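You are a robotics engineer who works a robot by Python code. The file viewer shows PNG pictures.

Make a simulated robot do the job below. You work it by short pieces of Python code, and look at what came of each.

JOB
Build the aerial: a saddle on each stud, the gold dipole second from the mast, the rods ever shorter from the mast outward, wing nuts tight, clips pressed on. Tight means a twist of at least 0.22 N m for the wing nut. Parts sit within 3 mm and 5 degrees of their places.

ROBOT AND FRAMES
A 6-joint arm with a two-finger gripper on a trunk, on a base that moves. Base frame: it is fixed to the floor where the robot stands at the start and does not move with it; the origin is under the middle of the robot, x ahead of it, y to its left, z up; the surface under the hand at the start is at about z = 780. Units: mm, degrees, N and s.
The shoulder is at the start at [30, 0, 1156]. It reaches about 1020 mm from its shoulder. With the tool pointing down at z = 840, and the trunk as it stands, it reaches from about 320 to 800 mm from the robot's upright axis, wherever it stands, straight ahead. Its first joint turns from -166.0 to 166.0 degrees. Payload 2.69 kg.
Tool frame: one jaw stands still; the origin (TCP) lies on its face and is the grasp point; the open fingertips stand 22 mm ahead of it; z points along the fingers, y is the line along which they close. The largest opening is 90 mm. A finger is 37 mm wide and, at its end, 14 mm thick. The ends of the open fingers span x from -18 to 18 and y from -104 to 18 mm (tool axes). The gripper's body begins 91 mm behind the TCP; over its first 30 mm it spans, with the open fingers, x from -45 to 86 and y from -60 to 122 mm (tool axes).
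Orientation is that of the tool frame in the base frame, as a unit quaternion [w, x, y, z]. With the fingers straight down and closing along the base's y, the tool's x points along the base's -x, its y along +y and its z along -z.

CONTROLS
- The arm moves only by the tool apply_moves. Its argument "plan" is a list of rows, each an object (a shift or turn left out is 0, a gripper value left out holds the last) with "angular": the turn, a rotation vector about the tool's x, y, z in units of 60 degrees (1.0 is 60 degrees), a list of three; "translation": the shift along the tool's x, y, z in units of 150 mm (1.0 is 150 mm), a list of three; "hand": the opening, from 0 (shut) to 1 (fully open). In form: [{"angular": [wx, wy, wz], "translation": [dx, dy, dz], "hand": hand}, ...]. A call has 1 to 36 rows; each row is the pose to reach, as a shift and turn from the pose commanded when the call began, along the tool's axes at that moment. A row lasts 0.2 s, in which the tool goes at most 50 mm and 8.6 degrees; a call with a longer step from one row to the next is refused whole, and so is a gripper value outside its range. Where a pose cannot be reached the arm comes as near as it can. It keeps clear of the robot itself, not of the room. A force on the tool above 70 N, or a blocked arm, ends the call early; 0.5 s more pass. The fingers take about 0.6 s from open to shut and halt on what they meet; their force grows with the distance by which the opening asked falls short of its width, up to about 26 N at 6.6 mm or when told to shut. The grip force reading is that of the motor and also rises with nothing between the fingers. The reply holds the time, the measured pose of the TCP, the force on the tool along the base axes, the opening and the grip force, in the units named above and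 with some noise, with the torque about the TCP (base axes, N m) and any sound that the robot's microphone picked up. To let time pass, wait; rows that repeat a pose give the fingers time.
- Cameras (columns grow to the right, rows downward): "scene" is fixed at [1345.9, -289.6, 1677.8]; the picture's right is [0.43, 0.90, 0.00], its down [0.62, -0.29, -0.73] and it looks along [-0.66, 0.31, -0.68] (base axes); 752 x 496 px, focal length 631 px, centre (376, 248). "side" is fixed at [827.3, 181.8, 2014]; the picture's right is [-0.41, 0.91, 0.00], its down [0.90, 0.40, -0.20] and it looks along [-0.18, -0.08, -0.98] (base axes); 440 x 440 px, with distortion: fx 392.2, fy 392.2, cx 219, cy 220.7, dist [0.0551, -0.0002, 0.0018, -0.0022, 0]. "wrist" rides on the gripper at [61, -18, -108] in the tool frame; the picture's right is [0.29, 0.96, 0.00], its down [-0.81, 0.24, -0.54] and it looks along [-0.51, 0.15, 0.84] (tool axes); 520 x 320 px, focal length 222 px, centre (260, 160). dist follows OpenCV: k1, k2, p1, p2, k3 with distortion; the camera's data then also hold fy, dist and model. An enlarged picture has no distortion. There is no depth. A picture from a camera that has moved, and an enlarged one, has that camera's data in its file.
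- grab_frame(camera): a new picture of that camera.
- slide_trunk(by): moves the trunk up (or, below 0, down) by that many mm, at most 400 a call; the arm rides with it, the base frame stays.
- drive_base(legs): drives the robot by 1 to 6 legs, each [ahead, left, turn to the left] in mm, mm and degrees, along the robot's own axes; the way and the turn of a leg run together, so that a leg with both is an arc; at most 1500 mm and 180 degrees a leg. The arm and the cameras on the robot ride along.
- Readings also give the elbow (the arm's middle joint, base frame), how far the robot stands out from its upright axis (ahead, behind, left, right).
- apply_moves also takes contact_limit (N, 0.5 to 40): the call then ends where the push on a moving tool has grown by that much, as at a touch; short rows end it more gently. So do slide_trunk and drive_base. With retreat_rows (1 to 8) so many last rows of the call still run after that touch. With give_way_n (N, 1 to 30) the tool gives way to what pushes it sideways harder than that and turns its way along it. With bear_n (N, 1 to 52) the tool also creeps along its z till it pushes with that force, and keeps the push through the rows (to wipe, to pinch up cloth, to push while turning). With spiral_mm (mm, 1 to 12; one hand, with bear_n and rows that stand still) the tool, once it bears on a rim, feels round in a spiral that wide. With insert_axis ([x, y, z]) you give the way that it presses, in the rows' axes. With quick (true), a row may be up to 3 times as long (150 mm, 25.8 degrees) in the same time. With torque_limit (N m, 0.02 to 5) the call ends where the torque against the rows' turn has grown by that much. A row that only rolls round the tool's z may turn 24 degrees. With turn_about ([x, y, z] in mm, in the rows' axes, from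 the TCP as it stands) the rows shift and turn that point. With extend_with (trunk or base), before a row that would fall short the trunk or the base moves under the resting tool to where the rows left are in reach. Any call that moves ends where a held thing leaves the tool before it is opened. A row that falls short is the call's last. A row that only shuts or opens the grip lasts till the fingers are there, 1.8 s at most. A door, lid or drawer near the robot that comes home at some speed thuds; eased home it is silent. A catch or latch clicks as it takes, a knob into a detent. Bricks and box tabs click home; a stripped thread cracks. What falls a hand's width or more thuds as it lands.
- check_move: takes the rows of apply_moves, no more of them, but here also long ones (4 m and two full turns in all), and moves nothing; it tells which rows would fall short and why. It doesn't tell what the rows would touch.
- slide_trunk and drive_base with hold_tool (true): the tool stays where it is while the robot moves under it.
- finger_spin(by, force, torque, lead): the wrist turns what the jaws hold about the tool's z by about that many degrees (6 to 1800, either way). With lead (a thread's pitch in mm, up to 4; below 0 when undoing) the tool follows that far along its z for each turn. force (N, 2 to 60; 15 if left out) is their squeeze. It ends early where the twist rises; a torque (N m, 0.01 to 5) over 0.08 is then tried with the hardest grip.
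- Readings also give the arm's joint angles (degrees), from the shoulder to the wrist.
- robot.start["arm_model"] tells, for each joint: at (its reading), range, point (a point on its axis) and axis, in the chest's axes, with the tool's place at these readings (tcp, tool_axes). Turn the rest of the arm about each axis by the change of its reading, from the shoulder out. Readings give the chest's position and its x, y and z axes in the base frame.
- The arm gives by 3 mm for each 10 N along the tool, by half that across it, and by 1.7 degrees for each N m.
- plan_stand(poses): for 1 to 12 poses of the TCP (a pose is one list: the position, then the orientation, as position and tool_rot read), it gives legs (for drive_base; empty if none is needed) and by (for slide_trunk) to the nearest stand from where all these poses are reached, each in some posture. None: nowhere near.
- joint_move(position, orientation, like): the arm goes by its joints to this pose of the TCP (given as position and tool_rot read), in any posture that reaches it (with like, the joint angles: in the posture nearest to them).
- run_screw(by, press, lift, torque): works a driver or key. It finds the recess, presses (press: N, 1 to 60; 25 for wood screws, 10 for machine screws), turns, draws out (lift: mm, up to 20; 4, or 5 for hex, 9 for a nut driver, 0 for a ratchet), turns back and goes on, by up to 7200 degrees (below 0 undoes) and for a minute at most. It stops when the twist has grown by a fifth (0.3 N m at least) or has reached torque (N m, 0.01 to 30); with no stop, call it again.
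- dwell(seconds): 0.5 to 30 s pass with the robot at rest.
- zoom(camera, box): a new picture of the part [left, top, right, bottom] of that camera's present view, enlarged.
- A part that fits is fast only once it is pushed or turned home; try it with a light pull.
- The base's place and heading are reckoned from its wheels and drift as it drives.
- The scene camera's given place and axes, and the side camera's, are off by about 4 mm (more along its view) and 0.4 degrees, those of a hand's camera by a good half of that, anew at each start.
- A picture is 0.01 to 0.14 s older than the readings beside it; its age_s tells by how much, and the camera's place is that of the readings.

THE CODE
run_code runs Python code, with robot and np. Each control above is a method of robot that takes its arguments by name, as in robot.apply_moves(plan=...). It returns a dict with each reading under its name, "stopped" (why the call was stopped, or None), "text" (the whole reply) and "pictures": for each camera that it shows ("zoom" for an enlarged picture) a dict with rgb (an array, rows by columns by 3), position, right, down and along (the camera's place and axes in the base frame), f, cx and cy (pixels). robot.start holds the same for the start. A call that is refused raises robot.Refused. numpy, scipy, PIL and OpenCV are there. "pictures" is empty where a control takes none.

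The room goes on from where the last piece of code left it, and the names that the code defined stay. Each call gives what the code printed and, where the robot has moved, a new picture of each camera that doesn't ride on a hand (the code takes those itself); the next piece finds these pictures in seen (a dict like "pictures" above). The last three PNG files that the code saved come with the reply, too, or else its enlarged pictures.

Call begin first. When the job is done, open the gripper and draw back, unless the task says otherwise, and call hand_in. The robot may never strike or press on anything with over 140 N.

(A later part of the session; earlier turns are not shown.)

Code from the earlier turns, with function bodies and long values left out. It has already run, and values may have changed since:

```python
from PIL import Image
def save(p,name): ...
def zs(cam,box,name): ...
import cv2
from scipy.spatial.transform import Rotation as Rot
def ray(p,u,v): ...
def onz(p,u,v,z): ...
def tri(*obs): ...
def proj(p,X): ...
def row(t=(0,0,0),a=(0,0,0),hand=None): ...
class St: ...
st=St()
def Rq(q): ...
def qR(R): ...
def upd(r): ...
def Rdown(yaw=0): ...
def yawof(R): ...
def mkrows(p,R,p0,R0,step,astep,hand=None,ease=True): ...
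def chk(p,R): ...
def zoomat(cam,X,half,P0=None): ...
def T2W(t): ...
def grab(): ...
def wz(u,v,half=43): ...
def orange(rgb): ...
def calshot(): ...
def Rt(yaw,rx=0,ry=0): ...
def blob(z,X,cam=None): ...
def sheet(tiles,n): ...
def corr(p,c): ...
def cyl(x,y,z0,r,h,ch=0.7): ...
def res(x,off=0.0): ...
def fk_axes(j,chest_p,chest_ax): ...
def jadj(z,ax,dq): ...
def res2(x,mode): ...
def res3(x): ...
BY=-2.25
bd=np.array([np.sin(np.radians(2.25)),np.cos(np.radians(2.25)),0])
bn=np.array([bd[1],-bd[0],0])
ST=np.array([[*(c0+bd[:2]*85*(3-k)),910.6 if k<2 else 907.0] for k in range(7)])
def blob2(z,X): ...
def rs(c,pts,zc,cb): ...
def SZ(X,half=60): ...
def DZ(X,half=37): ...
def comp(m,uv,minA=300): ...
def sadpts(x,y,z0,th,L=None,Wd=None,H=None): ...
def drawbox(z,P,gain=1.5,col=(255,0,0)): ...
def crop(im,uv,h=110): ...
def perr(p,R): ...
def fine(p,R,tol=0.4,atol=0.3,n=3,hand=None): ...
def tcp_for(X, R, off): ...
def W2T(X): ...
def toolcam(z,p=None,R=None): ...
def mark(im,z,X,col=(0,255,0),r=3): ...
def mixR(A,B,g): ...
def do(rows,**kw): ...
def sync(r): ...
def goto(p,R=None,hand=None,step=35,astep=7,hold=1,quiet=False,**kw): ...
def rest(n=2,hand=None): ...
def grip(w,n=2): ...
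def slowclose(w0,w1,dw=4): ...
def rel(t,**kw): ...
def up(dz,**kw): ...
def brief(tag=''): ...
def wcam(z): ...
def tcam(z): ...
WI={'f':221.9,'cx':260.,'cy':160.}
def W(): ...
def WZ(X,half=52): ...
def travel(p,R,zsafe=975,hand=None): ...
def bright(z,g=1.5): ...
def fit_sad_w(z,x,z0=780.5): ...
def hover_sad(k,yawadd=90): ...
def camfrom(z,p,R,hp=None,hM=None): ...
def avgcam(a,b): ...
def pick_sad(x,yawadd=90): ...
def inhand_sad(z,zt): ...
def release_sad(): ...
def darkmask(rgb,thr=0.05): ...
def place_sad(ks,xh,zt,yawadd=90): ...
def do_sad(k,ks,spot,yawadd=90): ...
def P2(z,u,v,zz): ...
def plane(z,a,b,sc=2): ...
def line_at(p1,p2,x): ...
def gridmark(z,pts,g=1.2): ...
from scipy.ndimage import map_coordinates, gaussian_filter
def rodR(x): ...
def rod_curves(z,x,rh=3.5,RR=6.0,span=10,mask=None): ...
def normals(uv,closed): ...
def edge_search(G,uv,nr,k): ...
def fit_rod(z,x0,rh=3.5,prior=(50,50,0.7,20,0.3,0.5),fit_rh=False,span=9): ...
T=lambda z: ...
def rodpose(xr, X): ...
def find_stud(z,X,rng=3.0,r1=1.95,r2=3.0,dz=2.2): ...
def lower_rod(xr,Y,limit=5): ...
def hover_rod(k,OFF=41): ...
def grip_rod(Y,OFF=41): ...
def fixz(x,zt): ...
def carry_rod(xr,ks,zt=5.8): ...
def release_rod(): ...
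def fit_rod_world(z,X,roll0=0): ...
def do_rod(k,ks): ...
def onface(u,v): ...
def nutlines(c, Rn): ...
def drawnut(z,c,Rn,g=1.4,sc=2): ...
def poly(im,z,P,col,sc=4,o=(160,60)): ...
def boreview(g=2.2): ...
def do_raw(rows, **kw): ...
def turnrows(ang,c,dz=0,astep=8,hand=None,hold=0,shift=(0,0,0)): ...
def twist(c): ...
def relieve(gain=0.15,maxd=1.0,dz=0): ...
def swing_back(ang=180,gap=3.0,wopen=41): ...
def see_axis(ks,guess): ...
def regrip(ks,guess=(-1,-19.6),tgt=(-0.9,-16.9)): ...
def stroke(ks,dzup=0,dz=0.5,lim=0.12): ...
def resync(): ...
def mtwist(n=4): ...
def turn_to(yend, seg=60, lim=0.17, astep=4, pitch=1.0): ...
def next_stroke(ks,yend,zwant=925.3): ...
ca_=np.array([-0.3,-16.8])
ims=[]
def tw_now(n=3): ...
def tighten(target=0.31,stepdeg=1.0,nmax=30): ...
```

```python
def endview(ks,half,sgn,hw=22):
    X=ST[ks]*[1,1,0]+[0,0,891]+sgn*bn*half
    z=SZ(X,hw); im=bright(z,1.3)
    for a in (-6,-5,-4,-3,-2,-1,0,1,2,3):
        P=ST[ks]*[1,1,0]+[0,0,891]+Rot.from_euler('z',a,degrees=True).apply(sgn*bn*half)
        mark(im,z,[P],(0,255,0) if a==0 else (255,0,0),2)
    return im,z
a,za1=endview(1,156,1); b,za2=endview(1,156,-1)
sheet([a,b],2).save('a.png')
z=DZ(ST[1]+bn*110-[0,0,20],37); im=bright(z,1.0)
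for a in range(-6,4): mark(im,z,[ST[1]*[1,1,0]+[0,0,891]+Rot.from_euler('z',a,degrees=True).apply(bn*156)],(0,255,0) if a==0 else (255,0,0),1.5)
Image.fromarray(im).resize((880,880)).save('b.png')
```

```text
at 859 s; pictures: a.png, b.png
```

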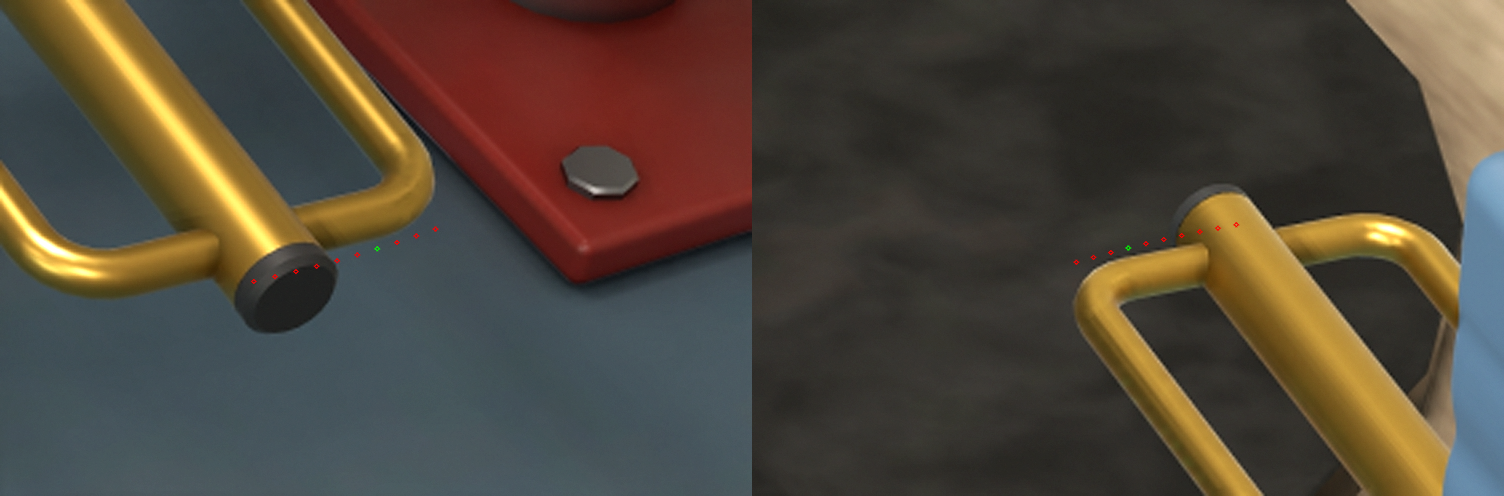

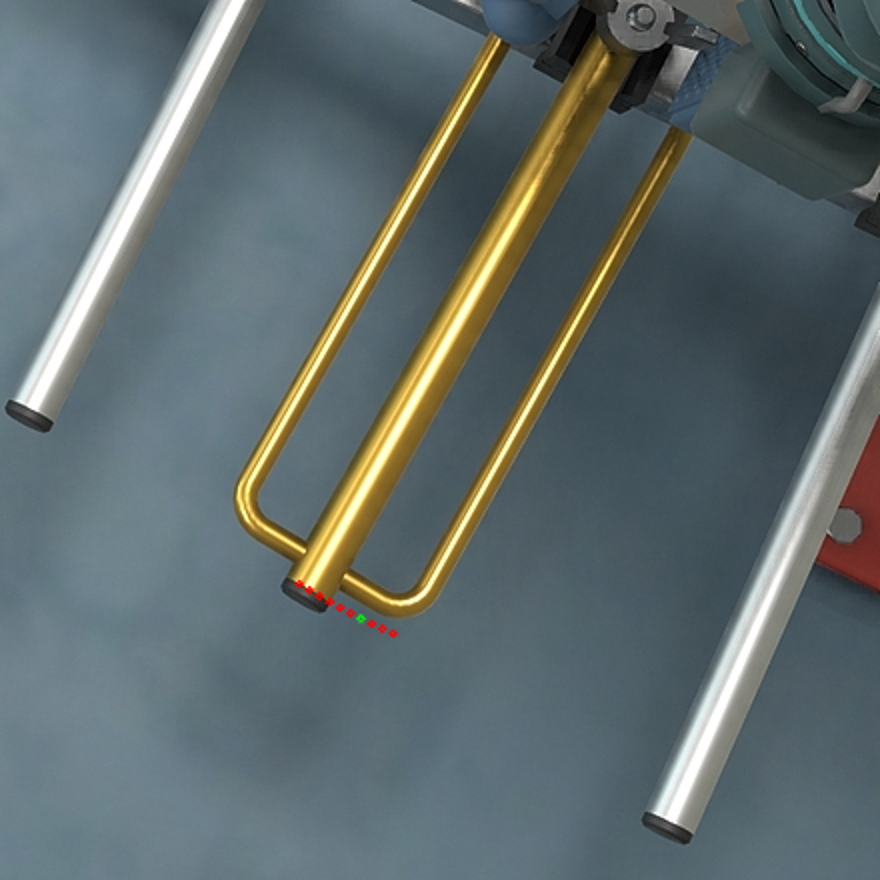

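```python
relieve(0.15,0.8)
h=tighten(target=0.2,stepdeg=3,nmax=14)
a,_=endview(1,156,1); sheet([a],1).save('b.png')
save(WZ(ST[1],50),'a.png')
```

```text
yaw -8.6 cmd -9.1 twist 0.069 [-1.08, 0.24, 0.06] [-0.01, 0.0, 0.05] 31.9 []
  yaw -11.7 cmd -12.1 twist 0.065 [-0.43, -0.66, -0.12] [-0.03, -0.03, 0.06] 31.9 []
  yaw -14.7 cmd -15.1 twist 0.042 [-0.62, 0.42, -0.44] [-0.05, 0.0, 0.03] 31.4 []
  yaw -17.9 cmd -18.1 twist 0.008 [-1.26, -0.51, -0.36] [0.03, -0.02, -0.01] 31.4 []
  yaw -21.0 cmd -21.1 twist 0.006 [-1.84, -0.55, 0.31] [0.06, -0.01, -0.02] 31.1 []
  yaw -23.9 cmd -24.1 twist -0.069 [0.57, -3.11, 0.23] [-0.03, -0.05, -0.04] 30.6 []
  yaw -27.1 cmd -27.1 twist -0.083 [-0.86, -3.54, 0.05] [0.01, 0.02, -0.07] 30.0 []
  yaw -30.1 cmd -30.1 twist -0.121 [-2.64, -3.59, 0.03] [0.02, 0.04, -0.13] 28.7 []
  yaw -33.1 cmd -33.1 twist -0.042 [-3.37, -10.12, 0.06] [-0.06, 0.05, 0.0] 24.0 []
  yaw -35.7 cmd -36.1 twist -0.035 [-1.11, -3.18, -0.03] [-0.02, 0.05, -0.02] 23.4 []
  yaw -38.9 cmd -39.1 twist -0.018 [-1.63, -2.89, -0.1] [0.01, 0.03, -0.01] 23.4 []
  yaw -42.2 cmd -42.1 twist -0.068 [-2.31, -1.54, 0.06] [-0.02, 0.05, -0.08] 23.2 []
  yaw -45.0 cmd -45.1 twist -0.030 [-0.87, -1.76, 0.36] [-0.02, 0.04, -0.02] 22.8 []
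  yaw -48.1 cmd -48.1 twist 0.011 [-0.39, -0.26, -0.46] [-0.03, -0.04, 0.01] 22.3 []
at 879 s; pictures: scene, side, b.png, a.png
```

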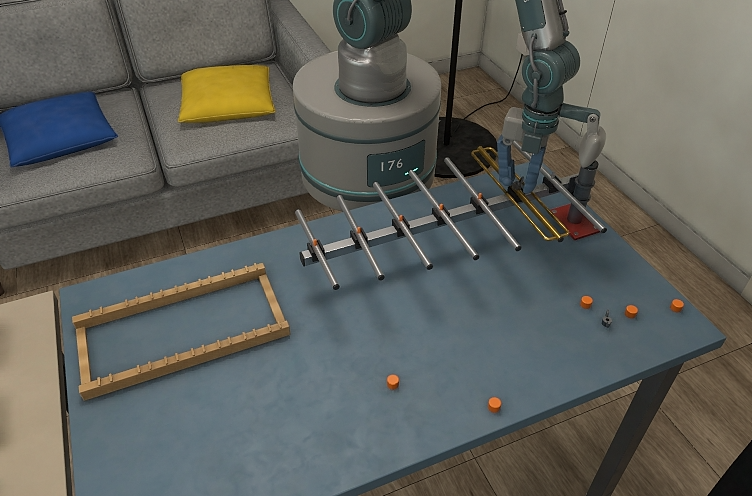

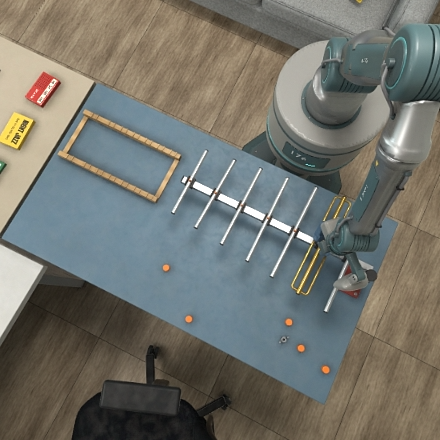

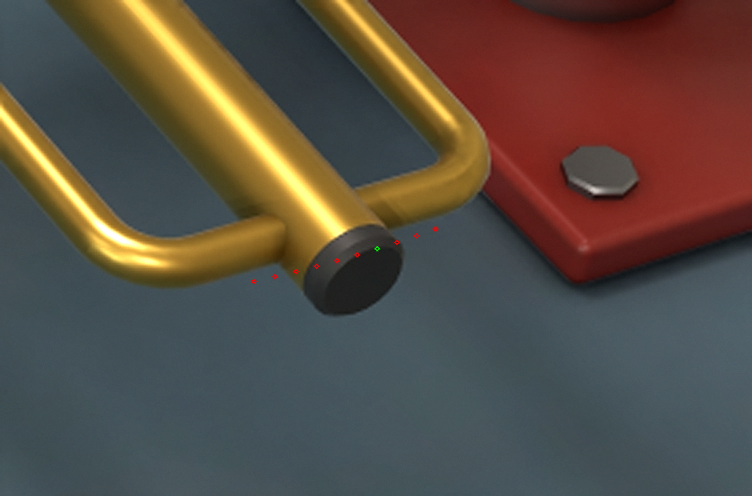

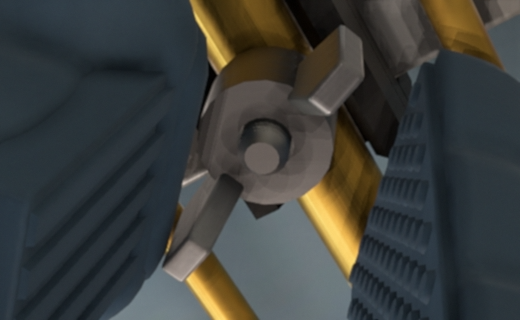

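```python
do_raw([row(hand=41/90)]*2); do_raw([row([0,2.5,0])]*3); brief()
a,im0=see_axis(1,(-0.5,-19)); print(a)
zt=st.cp[2]-897
z=tcam(wz(*proj(tcam(WI),[a[0],a[1],zt-10]),55)); zn=z
Image.fromarray(cv2.resize(bright(z,1.5),None,fx=2,fy=2,interpolation=cv2.INTER_CUBIC)).save('a.png'); print(zt)
```

```text
p [581.7 401.7 922.8] c [582.11 403.13 923.56] yaw -48.1 tilt [-0.42 -0.94] F [-0.13, 0.56, -0.07] M [-0.01, 0.01, 0.01] w 40.4 g 0.0 
[  1.2 -17. ]
26.562557514559558
at 881 s; pictures: scene, side, a.png
```

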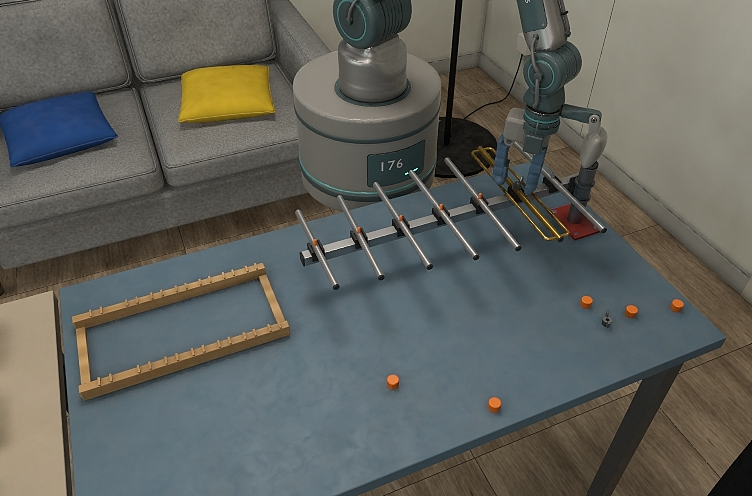

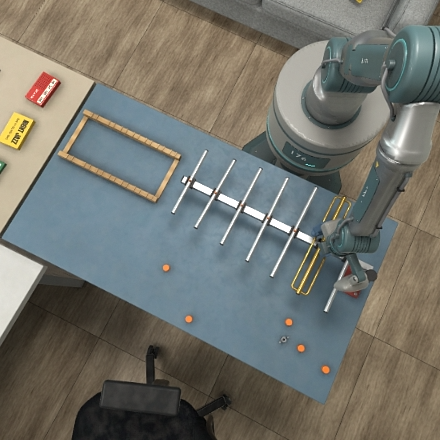

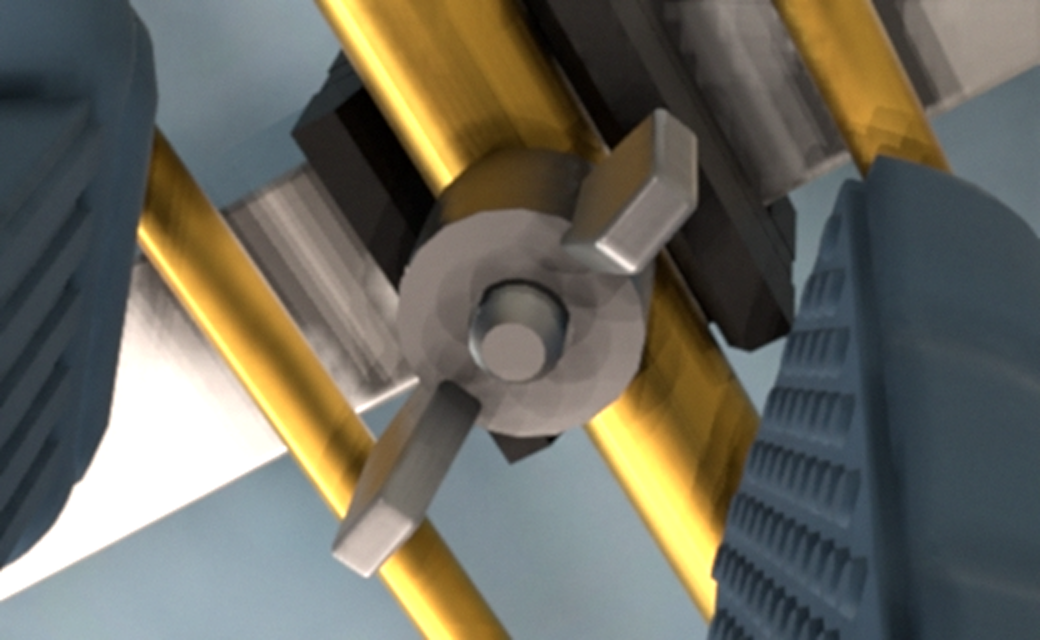

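```python
WP=np.array([[8,2.8],[15.9,6.5],[16.7,19.6],[11.1,19.6],[6.6,10.2]])
def wing_angle(z,c,rng=None):
    # z: camera in the base frame, c: centre of the nut's base. Returns the wings' heading (deg, 0..180)
    G=np.stack([gaussian_filter(np.log(z['rgb'][...,k].astype(float)+15),1.0) for k in range(3)],-1); gy,gx=np.gradient(G,axis=(0,1))
    segs=[]
    for s in (1,-1):
        for t in (1.5,-1.5):
            segs+= [([s*11.1,t,19.6],[s*16.7,t,19.6]),([s*7,t,11],[s*11.1,t,19.6]),([s*16,t,8],[s*16.7,t,19.6])]
        segs+=[([s*16.7,1.5,19.6],[s*16.7,-1.5,19.6])]
    A=np.array([a for a,b in segs],float);B=np.array([b for a,b in segs],float); u=np.linspace(0.1,0.9,7)[:,None,None]
    def sc(th):
        Rn=Rot.from_euler('z',th,degrees=True); a=proj(z,Rn.apply(A)+c); b=proj(z,Rn.apply(B)+c)
        tg=b-a; tg/=np.linalg.norm(tg,axis=1)[:,None]; P=a*(1-u)+b*u
        g=np.stack([map_coordinates(gx[...,k],[P[...,1],P[...,0]],order=1)*(-tg[:,1])+map_coordinates(gy[...,k],[P[...,1],P[...,0]],order=1)*tg[:,0] for k in range(3)],-1)
        return np.sqrt(np.linalg.norm(g,axis=-1)).mean()
    ths=np.arange(0,180,0.5) if rng is None else np.arange(rng[0],rng[1],0.5)
    return ths[np.argmax([sc(t) for t in ths])]
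def look_nut(ks,zbase=897):
    z=WZ(ST[ks]-[0,0,3],55); Y,_=find_stud(z,ST[ks],rng=2.7); c=np.array([Y[0],Y[1],zbase])
    th=wing_angle(z,c); return c,th,drawnut(z,c,Rot.from_euler('z',th,degrees=True))
P1,P2_=onz(zn,338,95,6.5),onz(zn,175.5,281.5,6.5); dd=st.R.apply(P1-P2_); print('manual',np.degrees(np.arctan2(dd[1],dd[0]))%180,np.linalg.norm(dd))
goto(tcp_for([ST[1][0],ST[1][1],923.5],Rdown(-48),[0,-20,0]),Rdown(-48),hold=3,step=3,contact_limit=4); brief()
c,th,im=look_nut(1); print(c,th); Image.fromarray(im).save('a.png')
```

```text
manual 108.23850262599882 32.93838321515711
 p [582.1 402.4 922.5] c [582.66 404.26 923.5 ] yaw -48.2 tilt [-0.42  0.19] F [0.07, -0.07, -0.09] M [0.02, -0.01, -0.04] w 40.4 g 0.0 
[568.24 391.53 897.  ] 108.5
at 882 s; pictures: scene, side, a.png
```

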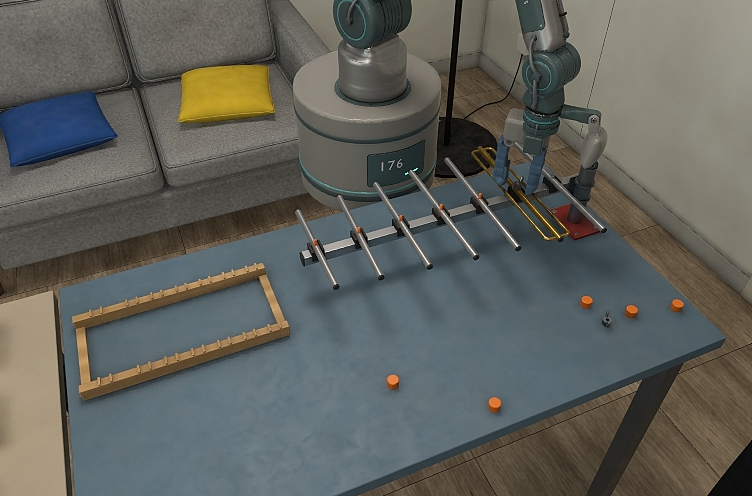

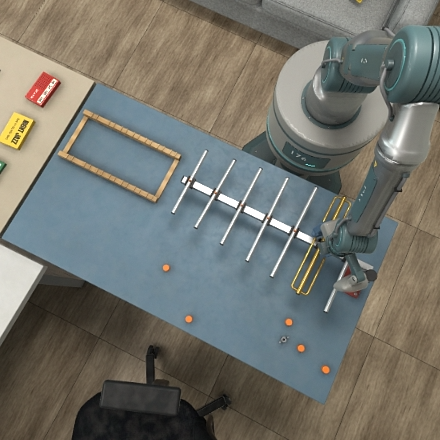

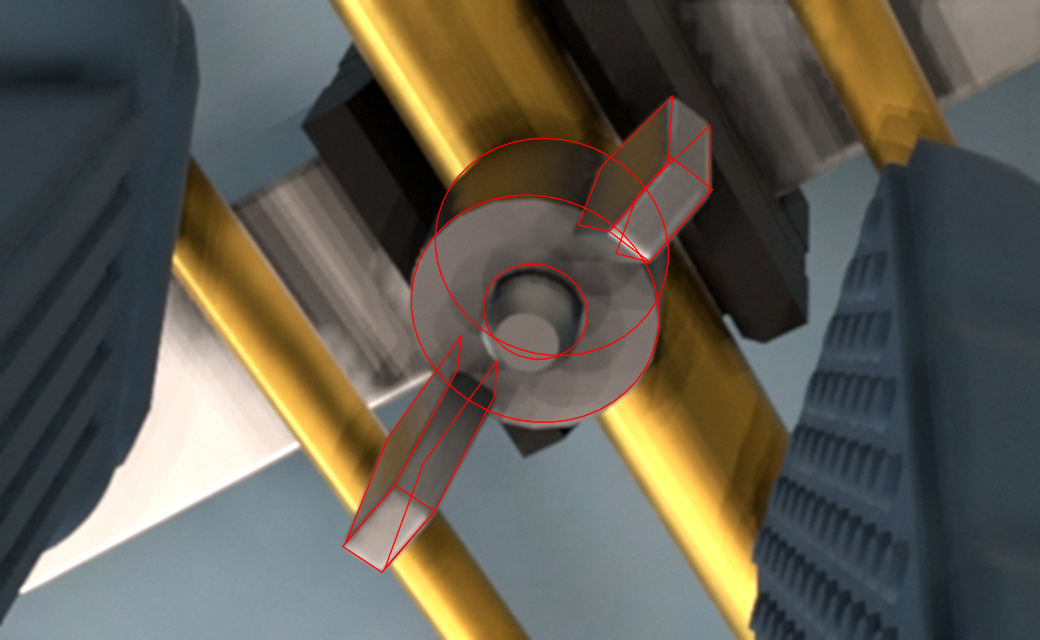

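```python
def orbit(yaw_to,c,**kw):
    ang=yawof(st.cR)-yaw_to
    while abs(ang)>0.05:
        a=np.clip(ang,-200,200); r=do_raw(turnrows(a,c,astep=7,hold=2),contact_limit=4); ang-=a
        if r['stopped']: resync(); raise RuntimeError(r['stopped'])
a=W2T(c)[:2]; print(a)
orbit(th-15,a); brief()
a,_=see_axis(1,a); print(a)
do_raw([row([(a[0]+0.3)*s,(a[1]+8.9)*s,(st.cp[2]-922.0)*s]) for s in (0.25,0.5,0.75,1,1,1)],contact_limit=4); brief()
z0=WZ(ST[1],55)
slowclose(41,11,dw=4); brief('closed')
sheet([bright(z0,1.5),bright(WZ(ST[1],55),1.5)],2).resize((1560,480)).save('a.png'); save(SZ(ST[1],30),'b.png')
```

```text
[  0.49 -18.53]
 p [549.8 388.5 922.9] c [550.03 391.59 923.5 ] yaw 93.6 tilt [-0.4  -0.09] F [0.03, -0.01, -0.29] M [-0.03, 0.0, 0.01] w 40.4 g 0.0 
[ -0.51 -18.93]
 p [560.  390.3 920.8] c [560.03 392.41 922.  ] yaw 93.6 tilt [-0.49 -0.02] F [-0.13, -0.13, -0.43] M [0.03, 0.0, -0.01] w 40.4 g 0.1 
closed p [560.8 390.6 921.3] c [560.03 392.41 922.  ] yaw 93.6 tilt [-0.57  0.06] F [0.47, 0.32, 0.08] M [0.06, -0.01, 0.03] w 12.2 g 3.8
at 891 s; pictures: scene, side, a.png, b.png
```

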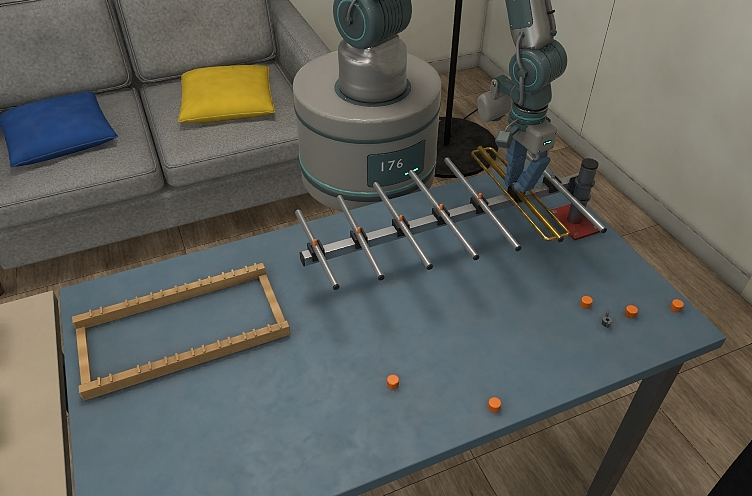

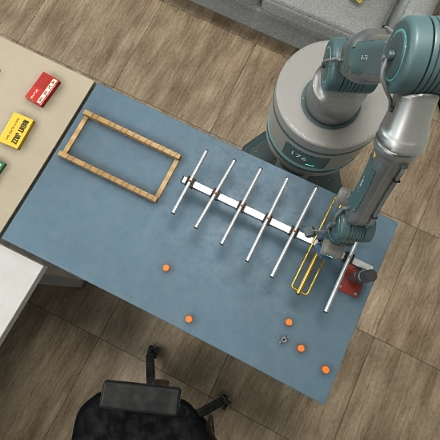

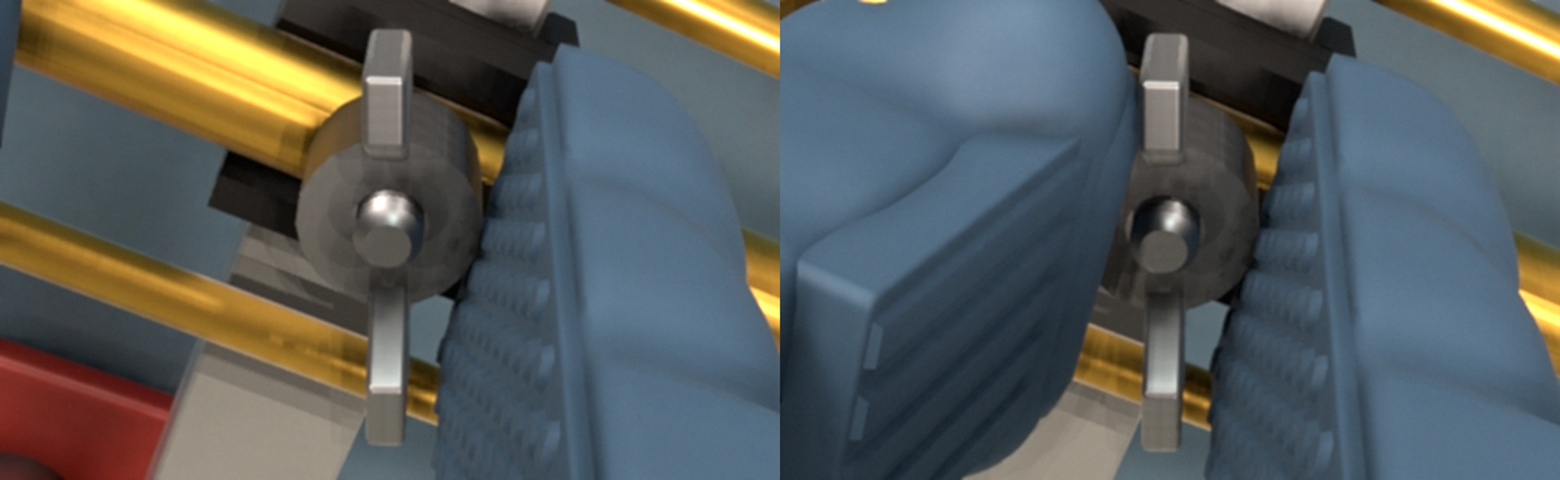

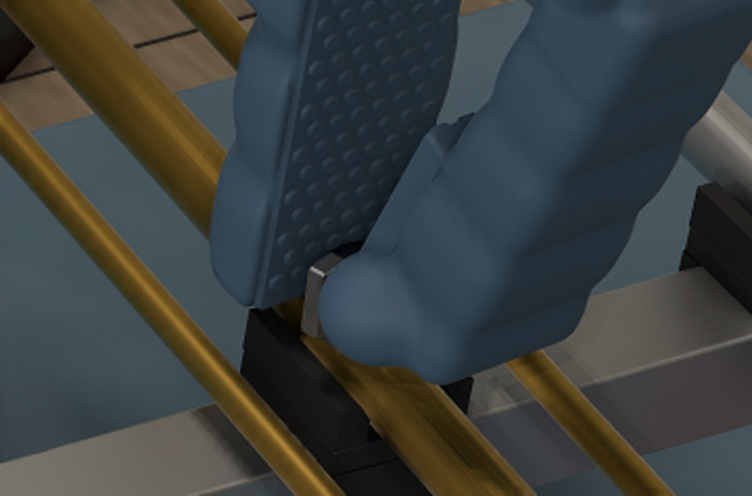

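```python
ca_=np.array([-0.3,-8.6])
def tighten(target=0.31,stepdeg=1.0,nmax=30):
    hist=[]
    for i in range(nmax):
        r=do_raw(turnrows(stepdeg,ca_,astep=1.5,hold=3)); t=twist(ca_)
        if t>target-0.07: t=(t+2*tw_now(2))/3
        hist.append(t); print('  yaw %.1f twist %.3f'%(yawof(st.mR),t),'Ft',st.mR.inv().apply(st.r['mean force']),'M',st.r['moment'],'w',st.r['width'],'g',st.r['grasp_force'],[l for l in r['text'].split('\n') if 'sound' in l or 'crack' in l])
        if t>target: break
        if np.linalg.norm(st.r['mean force'])>14: print('force'); break
    return hist
h=tighten(0.2,3,14)
save(WZ(ST[1],55),'a.png'); sheet([endview(1,156,1)[0]],1).save('b.png')
```

```text
yaw 91.1 twist 0.068 Ft [-0.33 -2.17 -0.71] M [0.0, -0.02, 0.07] w 12.9 g 4.5 []
  yaw 87.6 twist 0.105 Ft [-3.1 -3.9 -0.8] M [-0.01, 0.0, 0.13] w 13.3 g 7.9 []
  yaw 84.9 twist 0.100 Ft [-2.45 -3.44 -0.44] M [0.0, 0.02, 0.12] w 13.3 g 7.9 []
  yaw 81.8 twist 0.091 Ft [-2.34 -2.59 -0.32] M [0.06, 0.05, 0.11] w 13.3 g 8.8 []
  yaw 79.0 twist 0.106 Ft [-2.87 -2.67 -0.14] M [0.06, 0.07, 0.13] w 13.3 g 8.3 []
  yaw 75.9 twist 0.097 Ft [-2.82 -2.95 -0.43] M [0.06, 0.04, 0.12] w 13.3 g 9.3 []
  yaw 72.8 twist 0.120 Ft [-1.77 -5.66 -0.23] M [0.02, -0.04, 0.13] w 13.3 g 8.9 []
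  yaw 69.8 twist 0.134 Ft [-2.28 -5.34 -0.31] M [0.01, -0.04, 0.14] w 13.3 g 8.4 []
  yaw 67.3 twist 0.123 Ft [-3.1  -5.28  0.14] M [0.01, -0.03, 0.11] w 13.3 g 9.0 []
  yaw 64.0 twist 0.163 Ft [-2.62 -4.96  0.22] M [0.02, 0.01, 0.16] w 13.3 g 8.9 []
  yaw 61.3 twist 0.091 Ft [-3.59 -5.19 -0.35] M [0.04, -0.04, 0.12] w 13.3 g 9.3 []
  yaw 58.0 twist 0.146 Ft [-2.78 -5.11  0.01] M [0.01, 0.01, 0.17] w 13.3 g 8.9 []
  yaw 55.2 twist 0.134 Ft [-3.04 -4.45 -0.16] M [0.02, -0.04, 0.16] w 13.3 g 9.2 []
  yaw 51.8 twist 0.153 Ft [-3.7  -5.09 -0.31] M [0.0, -0.07, 0.17] w 13.3 g 8.9 []
at 914 s; pictures: scene, side, a.png, b.png
```

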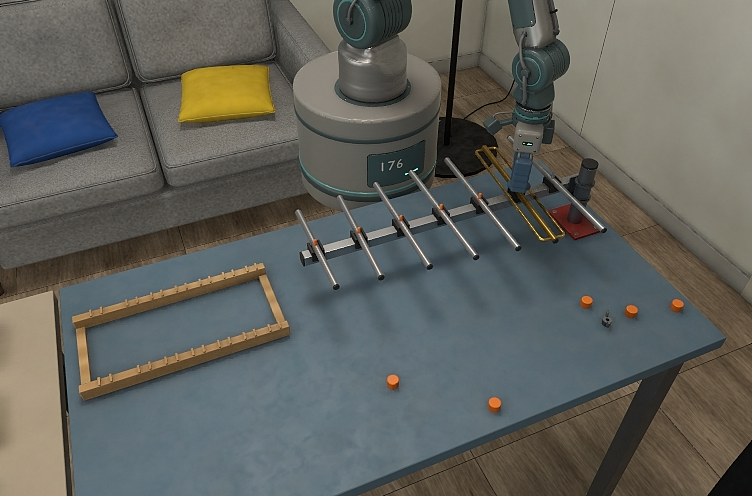

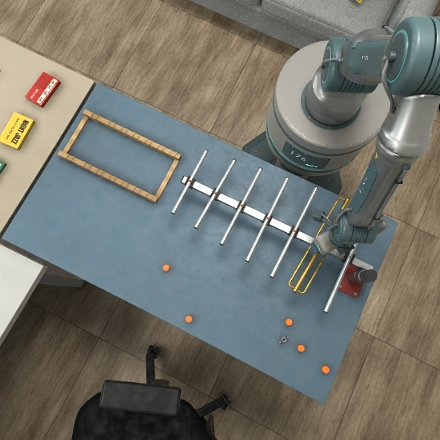

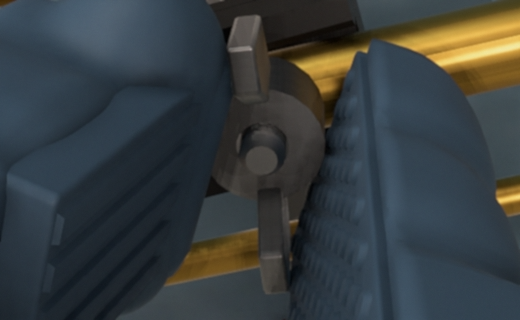

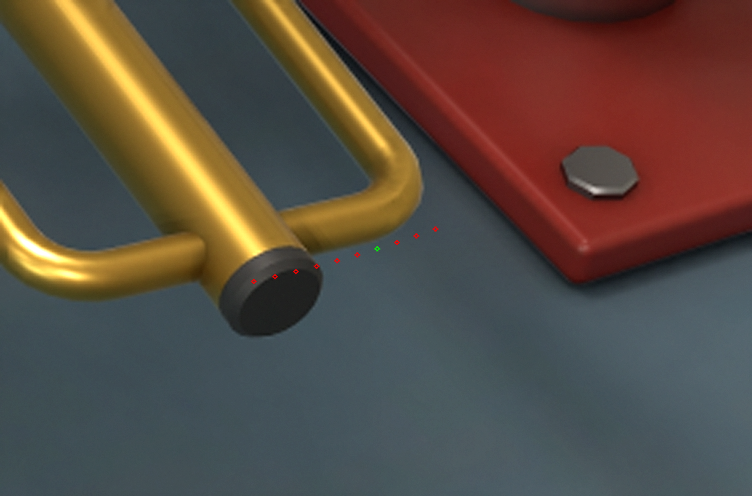

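```python
grip(7,1); relieve(0.1,0.6); brief()
h=tighten(0.33,6,22)
save(WZ(ST[1],55),'a.png'); sheet([endview(1,156,1)[0]],1).save('b.png')
```

```text
p [564.4 397.2 922.3] c [562.27 398.26 922.  ] yaw 51.7 tilt [-0.25  0.52] F [6.61, -1.11, -0.01] M [0.09, 0.08, 0.19] w 11.2 g 16.5 
  yaw 46.1 twist 0.151 Ft [-4.67 -4.26 -0.26] M [0.09, 0.04, 0.19] w 11.9 g 15.5 []
  yaw 40.1 twist 0.191 Ft [-4.71 -4.26 -2.45] M [0.05, 0.01, 0.23] w 11.9 g 15.8 []
  yaw 34.1 twist 0.168 Ft [-6.29 -6.44 -1.11] M [0.09, -0.01, 0.22] w 11.9 g 16.2 []
  yaw 28.2 twist 0.225 Ft [-7.74 -5.95 -0.26] M [0.09, -0.02, 0.29] w 12.8 g 16.4 []
  yaw 22.1 twist 0.214 Ft [-6.5  -7.07 -0.32] M [0.07, -0.07, 0.21] w 12.8 g 17.4 []
  yaw 16.4 twist 0.257 Ft [-6.34 -6.4  -2.62] M [0.03, -0.04, 0.31] w 12.8 g 17.0 []
  yaw 10.2 twist 0.261 Ft [-6.66 -5.88 -1.72] M [0.04, -0.04, 0.31] w 12.5 g 16.9 []
  yaw 4.2 twist 0.268 Ft [-10.13  -7.27   0.51] M [0.02, -0.09, 0.34] w 12.5 g 16.6 []
  yaw -1.7 twist 0.292 Ft [-9.29 -9.15 -0.73] M [0.03, -0.09, 0.25] w 12.1 g 16.1 []
  yaw -7.8 twist 0.243 Ft [-10.06  -7.73  -1.73] M [-0.01, -0.09, 0.3] w 12.5 g 17.2 []
  yaw -14.0 twist 0.230 Ft [-8.94 -5.3  -0.18] M [0.03, -0.14, 0.27] w 12.5 g 17.4 []
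  yaw -19.7 twist 0.325 Ft [-9.41 -8.34 -2.4 ] M [0.09, -0.2, 0.39] w 11.8 g 25.5 []
  yaw -25.9 twist 0.306 Ft [-10.12  -6.83   0.44] M [0.08, -0.18, 0.39] w 12.3 g 25.8 []
  yaw -31.7 twist 0.301 Ft [-11.43  -7.07  -0.58] M [0.04, -0.16, 0.36] w 12.3 g 25.9 []
  yaw -37.0 twist 0.658 Ft [-12.05  -5.43  -0.95] M [0.05, -0.07, 0.75] w 12.3 g 26.2 []
at 949 s; pictures: scene, side, a.png, b.png
```

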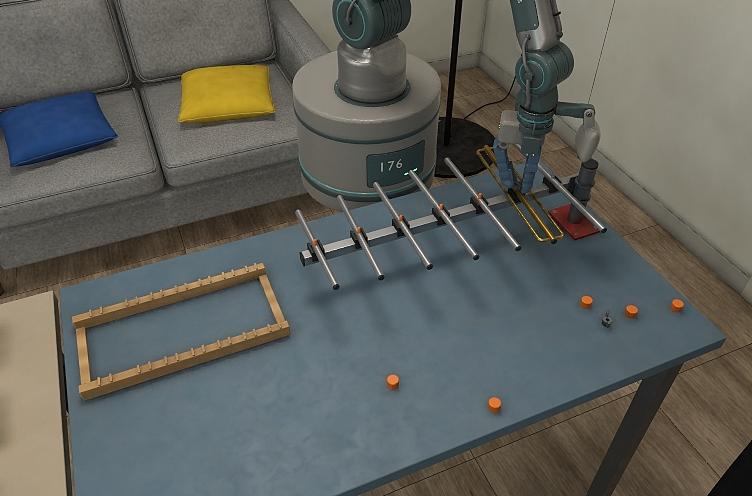

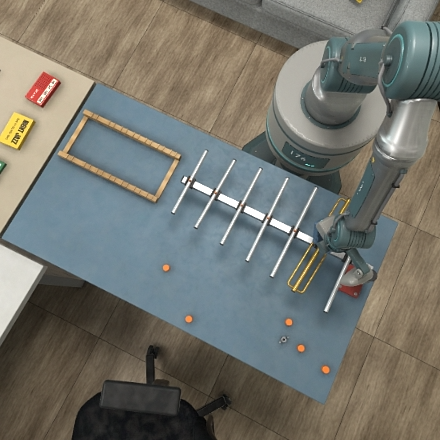

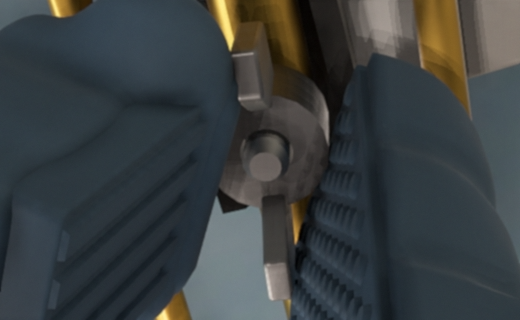

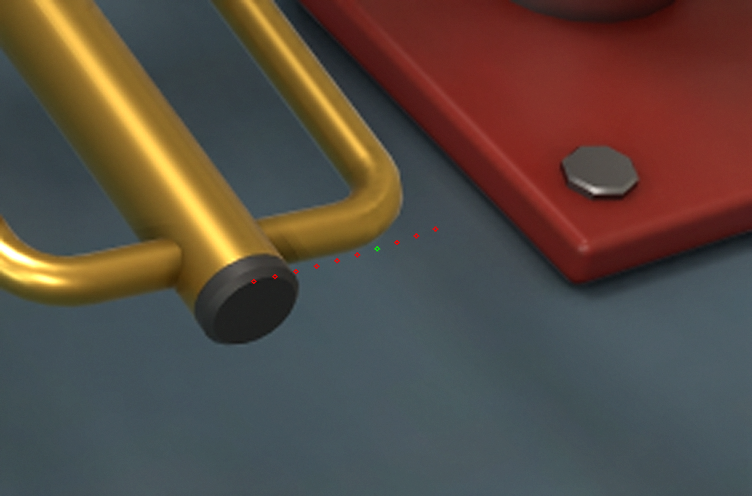

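```python
print(st.r['text'])
do_raw(turnrows(-1.0,ca_,astep=1,hold=2)); print(twist(ca_))
do_raw([row(hand=w/90) for w in (14,20,30,41,41)]); brief('open')
do_raw([row([0,s*10.5,0]) for s in (0.3,0.6,1,1,1)]); brief()
c,th,im=look_nut(1); print(c,th); Image.fromarray(im).save('a.png'); th_tight=th
sheet([endview(1,156,1)[0],endview(1,156,-1)[0]],2).save('b.png')
```

```text
clock: 948.6
position: [575.3, 395.7, 922.4]
tool_rot: [-0.003, 0.317, 0.948, 0.001]
force: [6.7, -12.4, 1.1]
mean force: [6.37, -11.59, 0.87]
moment: [0.05, -0.07, 0.75]
width: 12.3
grasp_force: 26.2
joint angles: [-20.1, 26.6, 0.0, 127.7, 0.3, 25.7, 57.0]
elbow: [388.4, 326.0, 1481.0]
joints allow a turn about the tool's z of: [110.0, -230.0]
trunk travel left (down, up): [-205.0, 335.0]
robot x, y, heading: [152.7, 248.6, 0.0]
stands out: [541.0, 270.0, 270.0, 270.0]
chest position: [156.6, 248.5, 1135.5]
chest axes: [[1.0, 0.0039, -0.0033], [-0.0039, 1.0, 0.0007], [0.0033, -0.0007, 1.0]]
0.42936930335312073
open p [575.8 395.2 921. ] c [574.19 400.15 922.  ] yaw -35.6 tilt [0.11 0.33] F [0.47, 0.14, 0.1] M [-0.04, 0.03, -0.01] w 40.5 g 0.1 
 p [579.7 407.  920.3] c [580.58 408.48 922.  ] yaw -37.3 tilt [-0.25 -0.04] F [0.46, 0.12, -0.06] M [0.02, 0.02, 0.01] w 40.5 g 0.0 
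[567.59 390.88 897.  ] 166.5
at 953 s; pictures: scene, side, a.png, b.png
```

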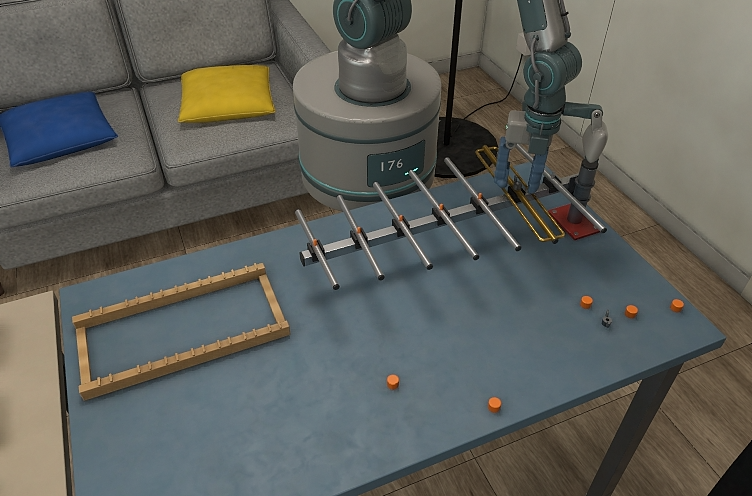

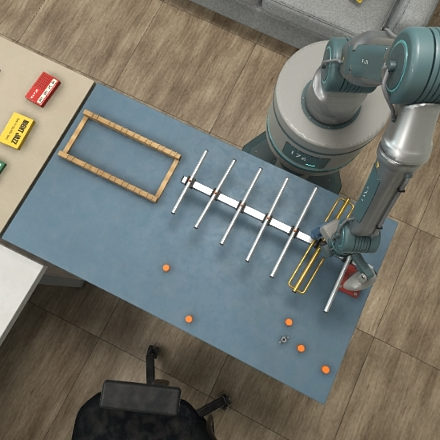

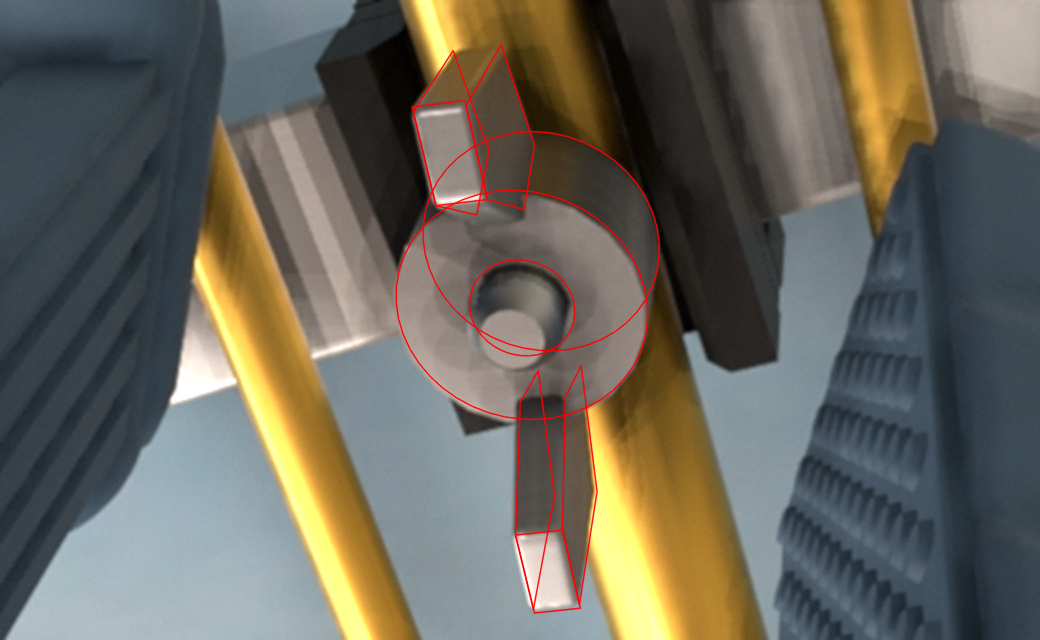

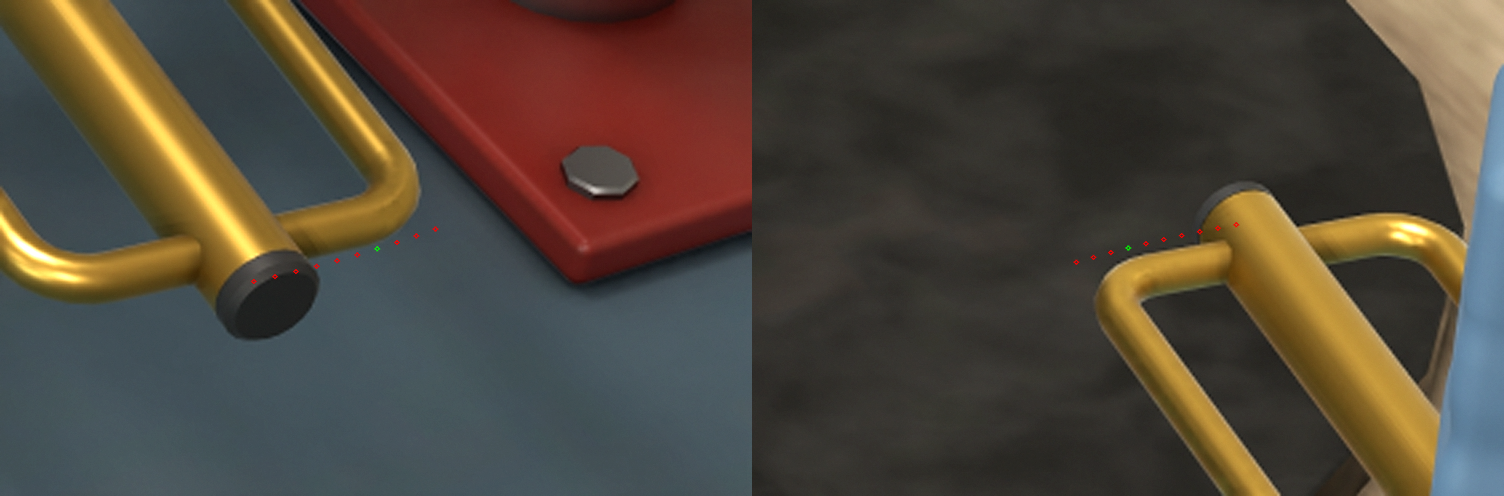

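```python
def rod_angle(ks,half,rr=6.0):
    # heading of a rod from the side camera: both dark end caps
    out=[];ims=[]
    for sgn in (1,-1):
        X=ST[ks]*[1,1,0]+[0,0,891]+sgn*bn*(half-1.5)
        z=DZ(X,37); uv=proj(z,X); a=z['rgb'].astype(float)
        m=((a.max(2)<85)&(abs(a[...,2]-a[...,0])<14)).astype(np.uint8)
        m=cv2.morphologyEx(m,cv2.MORPH_OPEN,np.ones((2,2),np.uint8))
        n,lab,stt,cen=cv2.connectedComponentsWithStats(m)
        c=[i for i in range(1,n) if 40<stt[i,4]<500 and np.linalg.norm(cen[i]-uv)<60]
        im=bright(z,1.0)
        if c:
            i=min(c,key=lambda i:np.linalg.norm(cen[i]-uv)); P=onz(z,*cen[i],891); out.append(P); mark(im,z,[P],(255,0,0),2)
        else: out.append(None)
        mark(im,z,[X],(0,255,0),2); ims.append(crop(im,uv,70))
    c=ST[ks]*[1,1,0]+[0,0,891]
    an=[None if P is None else round(np.degrees(np.arctan2(s*(P-c)@bd,s*(P-c)@bn)),2) for P,s in zip(out,(1,-1))]
    return an,ims
up(60,step=10,hold=0); goto([700,200,1000],Rdown(-10),hold=2)
an,ims=rod_angle(1,156); print(an); sheet(ims,2).resize((840,420)).save('a.png')
print([rod_angle(k,h)[0] for k,h in [(0,167.5),(2,148),(3,138),(4,126.5),(5,117.5),(6,108)]])
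```

```text
[np.float64(-5.8), None]
[[np.float64(-0.21), None], [np.float64(-2.05), np.float64(-1.55)], [np.float64(-0.47), None], [None, np.float64(-2.23)], [np.float64(-2.76), np.float64(-4.01)], [np.float64(0.29), None]]
at 957 s; pictures: scene, side, a.png
```

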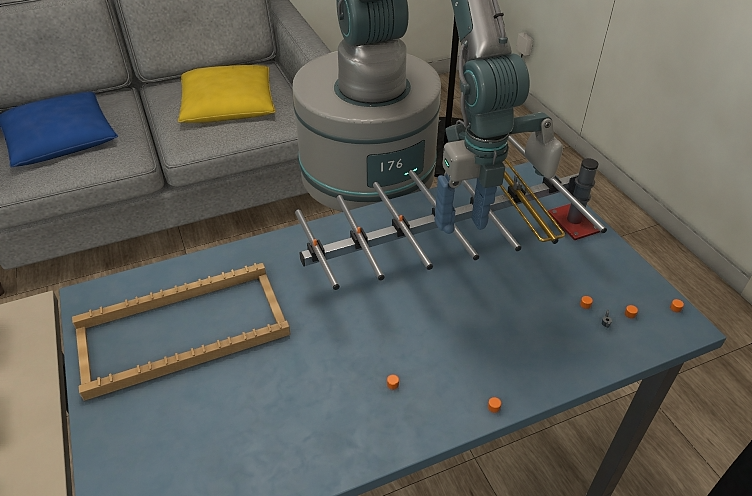

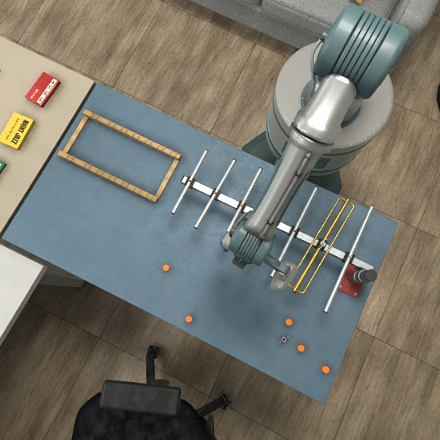

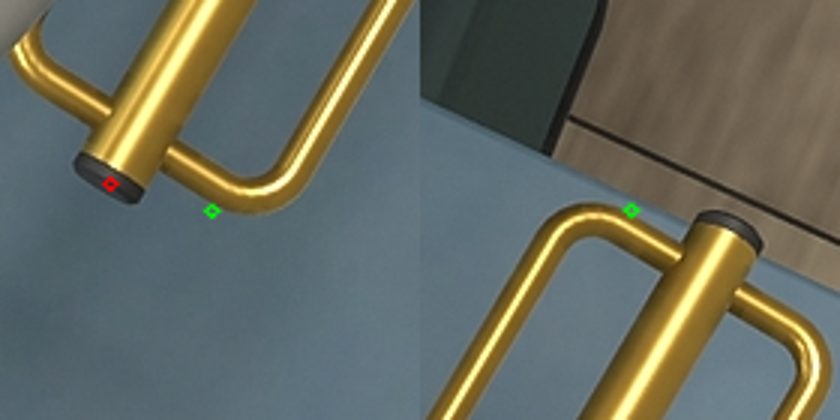

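```python
def onrod(ks,ang,s,t,z): return ST[ks]*[1,1,0]+[0,0,z]+Rot.from_euler('z',ang,degrees=True).apply(s*bn+t*bd)
Rp=Rdown(BY-5.8); p=onrod(1,-5.8,-88,26.7+4,906); print(p,chk(p,Rp)['text'])
travel(p+[0,0,35],Rp,hand=66/90,zsafe=985); 
r=goto(p,Rp,step=4,hold=3,contact_limit=3); brief()
save(WZ(T2W([0,-30,15]),110),'a.png'); print(rod_angle(1,156)[0])
```

```text
[484.96 433.6  906.  ] every row is in reach
 p [484.7 433.1 906.2] c [484.92 433.52 906.03] yaw -7.8 tilt [-0.12 -0.11] F [0.02, 0.35, -0.17] M [-0.02, 0.01, 0.02] w 65.6 g 0.1 
[np.float64(-5.78), None]
at 964 s; pictures: scene, side, a.png
```

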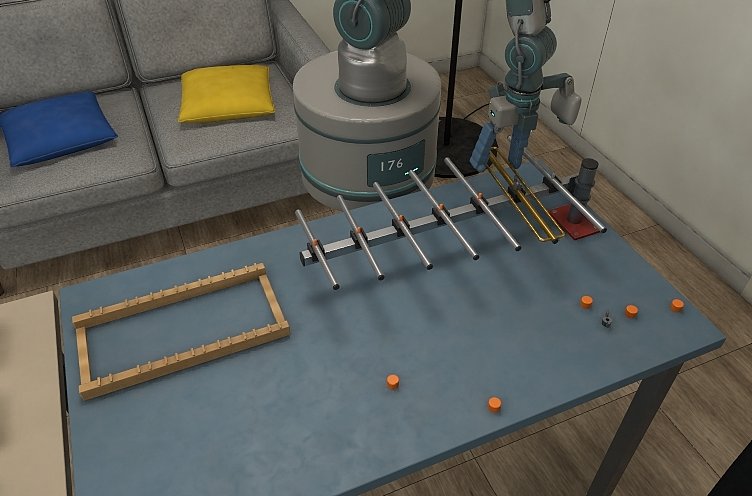

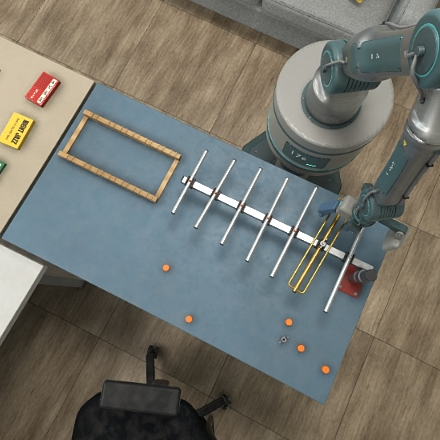

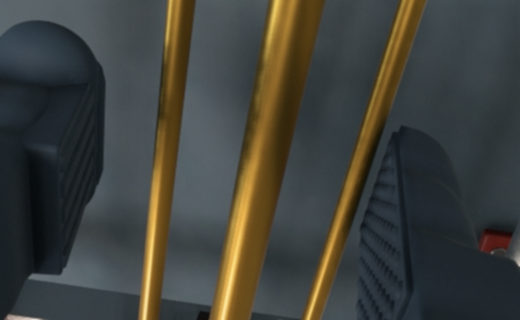

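```python
def nut_head(ks,rng):
    z=SZ(ST[ks],20); c=ST[ks]*[1,1,0]+[0,0,897.2]; th=wing_angle(z,c,rng); return th,drawnut(z,c,Rot.from_euler('z',th,degrees=True),sc=1)
h0,im0=nut_head(1,(150,185)); print(h0)
for ang,t in [(-5.8,27),(-4.5,26.7),(-3.2,26.7),(-2,26.7),(-0.8,26.7),(0.3,26.7)]:
    goto(onrod(1,ang,-88,t,906),Rdown(BY+ang),step=1,hold=3)
    F=np.array(st.r['mean force']); an=rod_angle(1,156)[0][0]; h,im=nut_head(1,(150,185)); print(ang,F,an,h)
    if np.linalg.norm(F)>9 or h>h0+2.5 or an>-0.4: break
sheet([im0,im],2).save('a.png')
```

```text
166.5
-5.8 [ 0.04 -0.2  -0.1 ] -5.4 167.0
-4.5 [ 0.22  0.81 -0.44] -3.77 167.5
-3.2 [ 0.23  0.88 -0.27] -2.22 167.5
-2 [ 0.01  0.97 -0.68] -1.38 168.0
-0.8 [-0.71  1.44 -0.59] -0.26 168.0
at 970 s; pictures: scene, side, a.png
```

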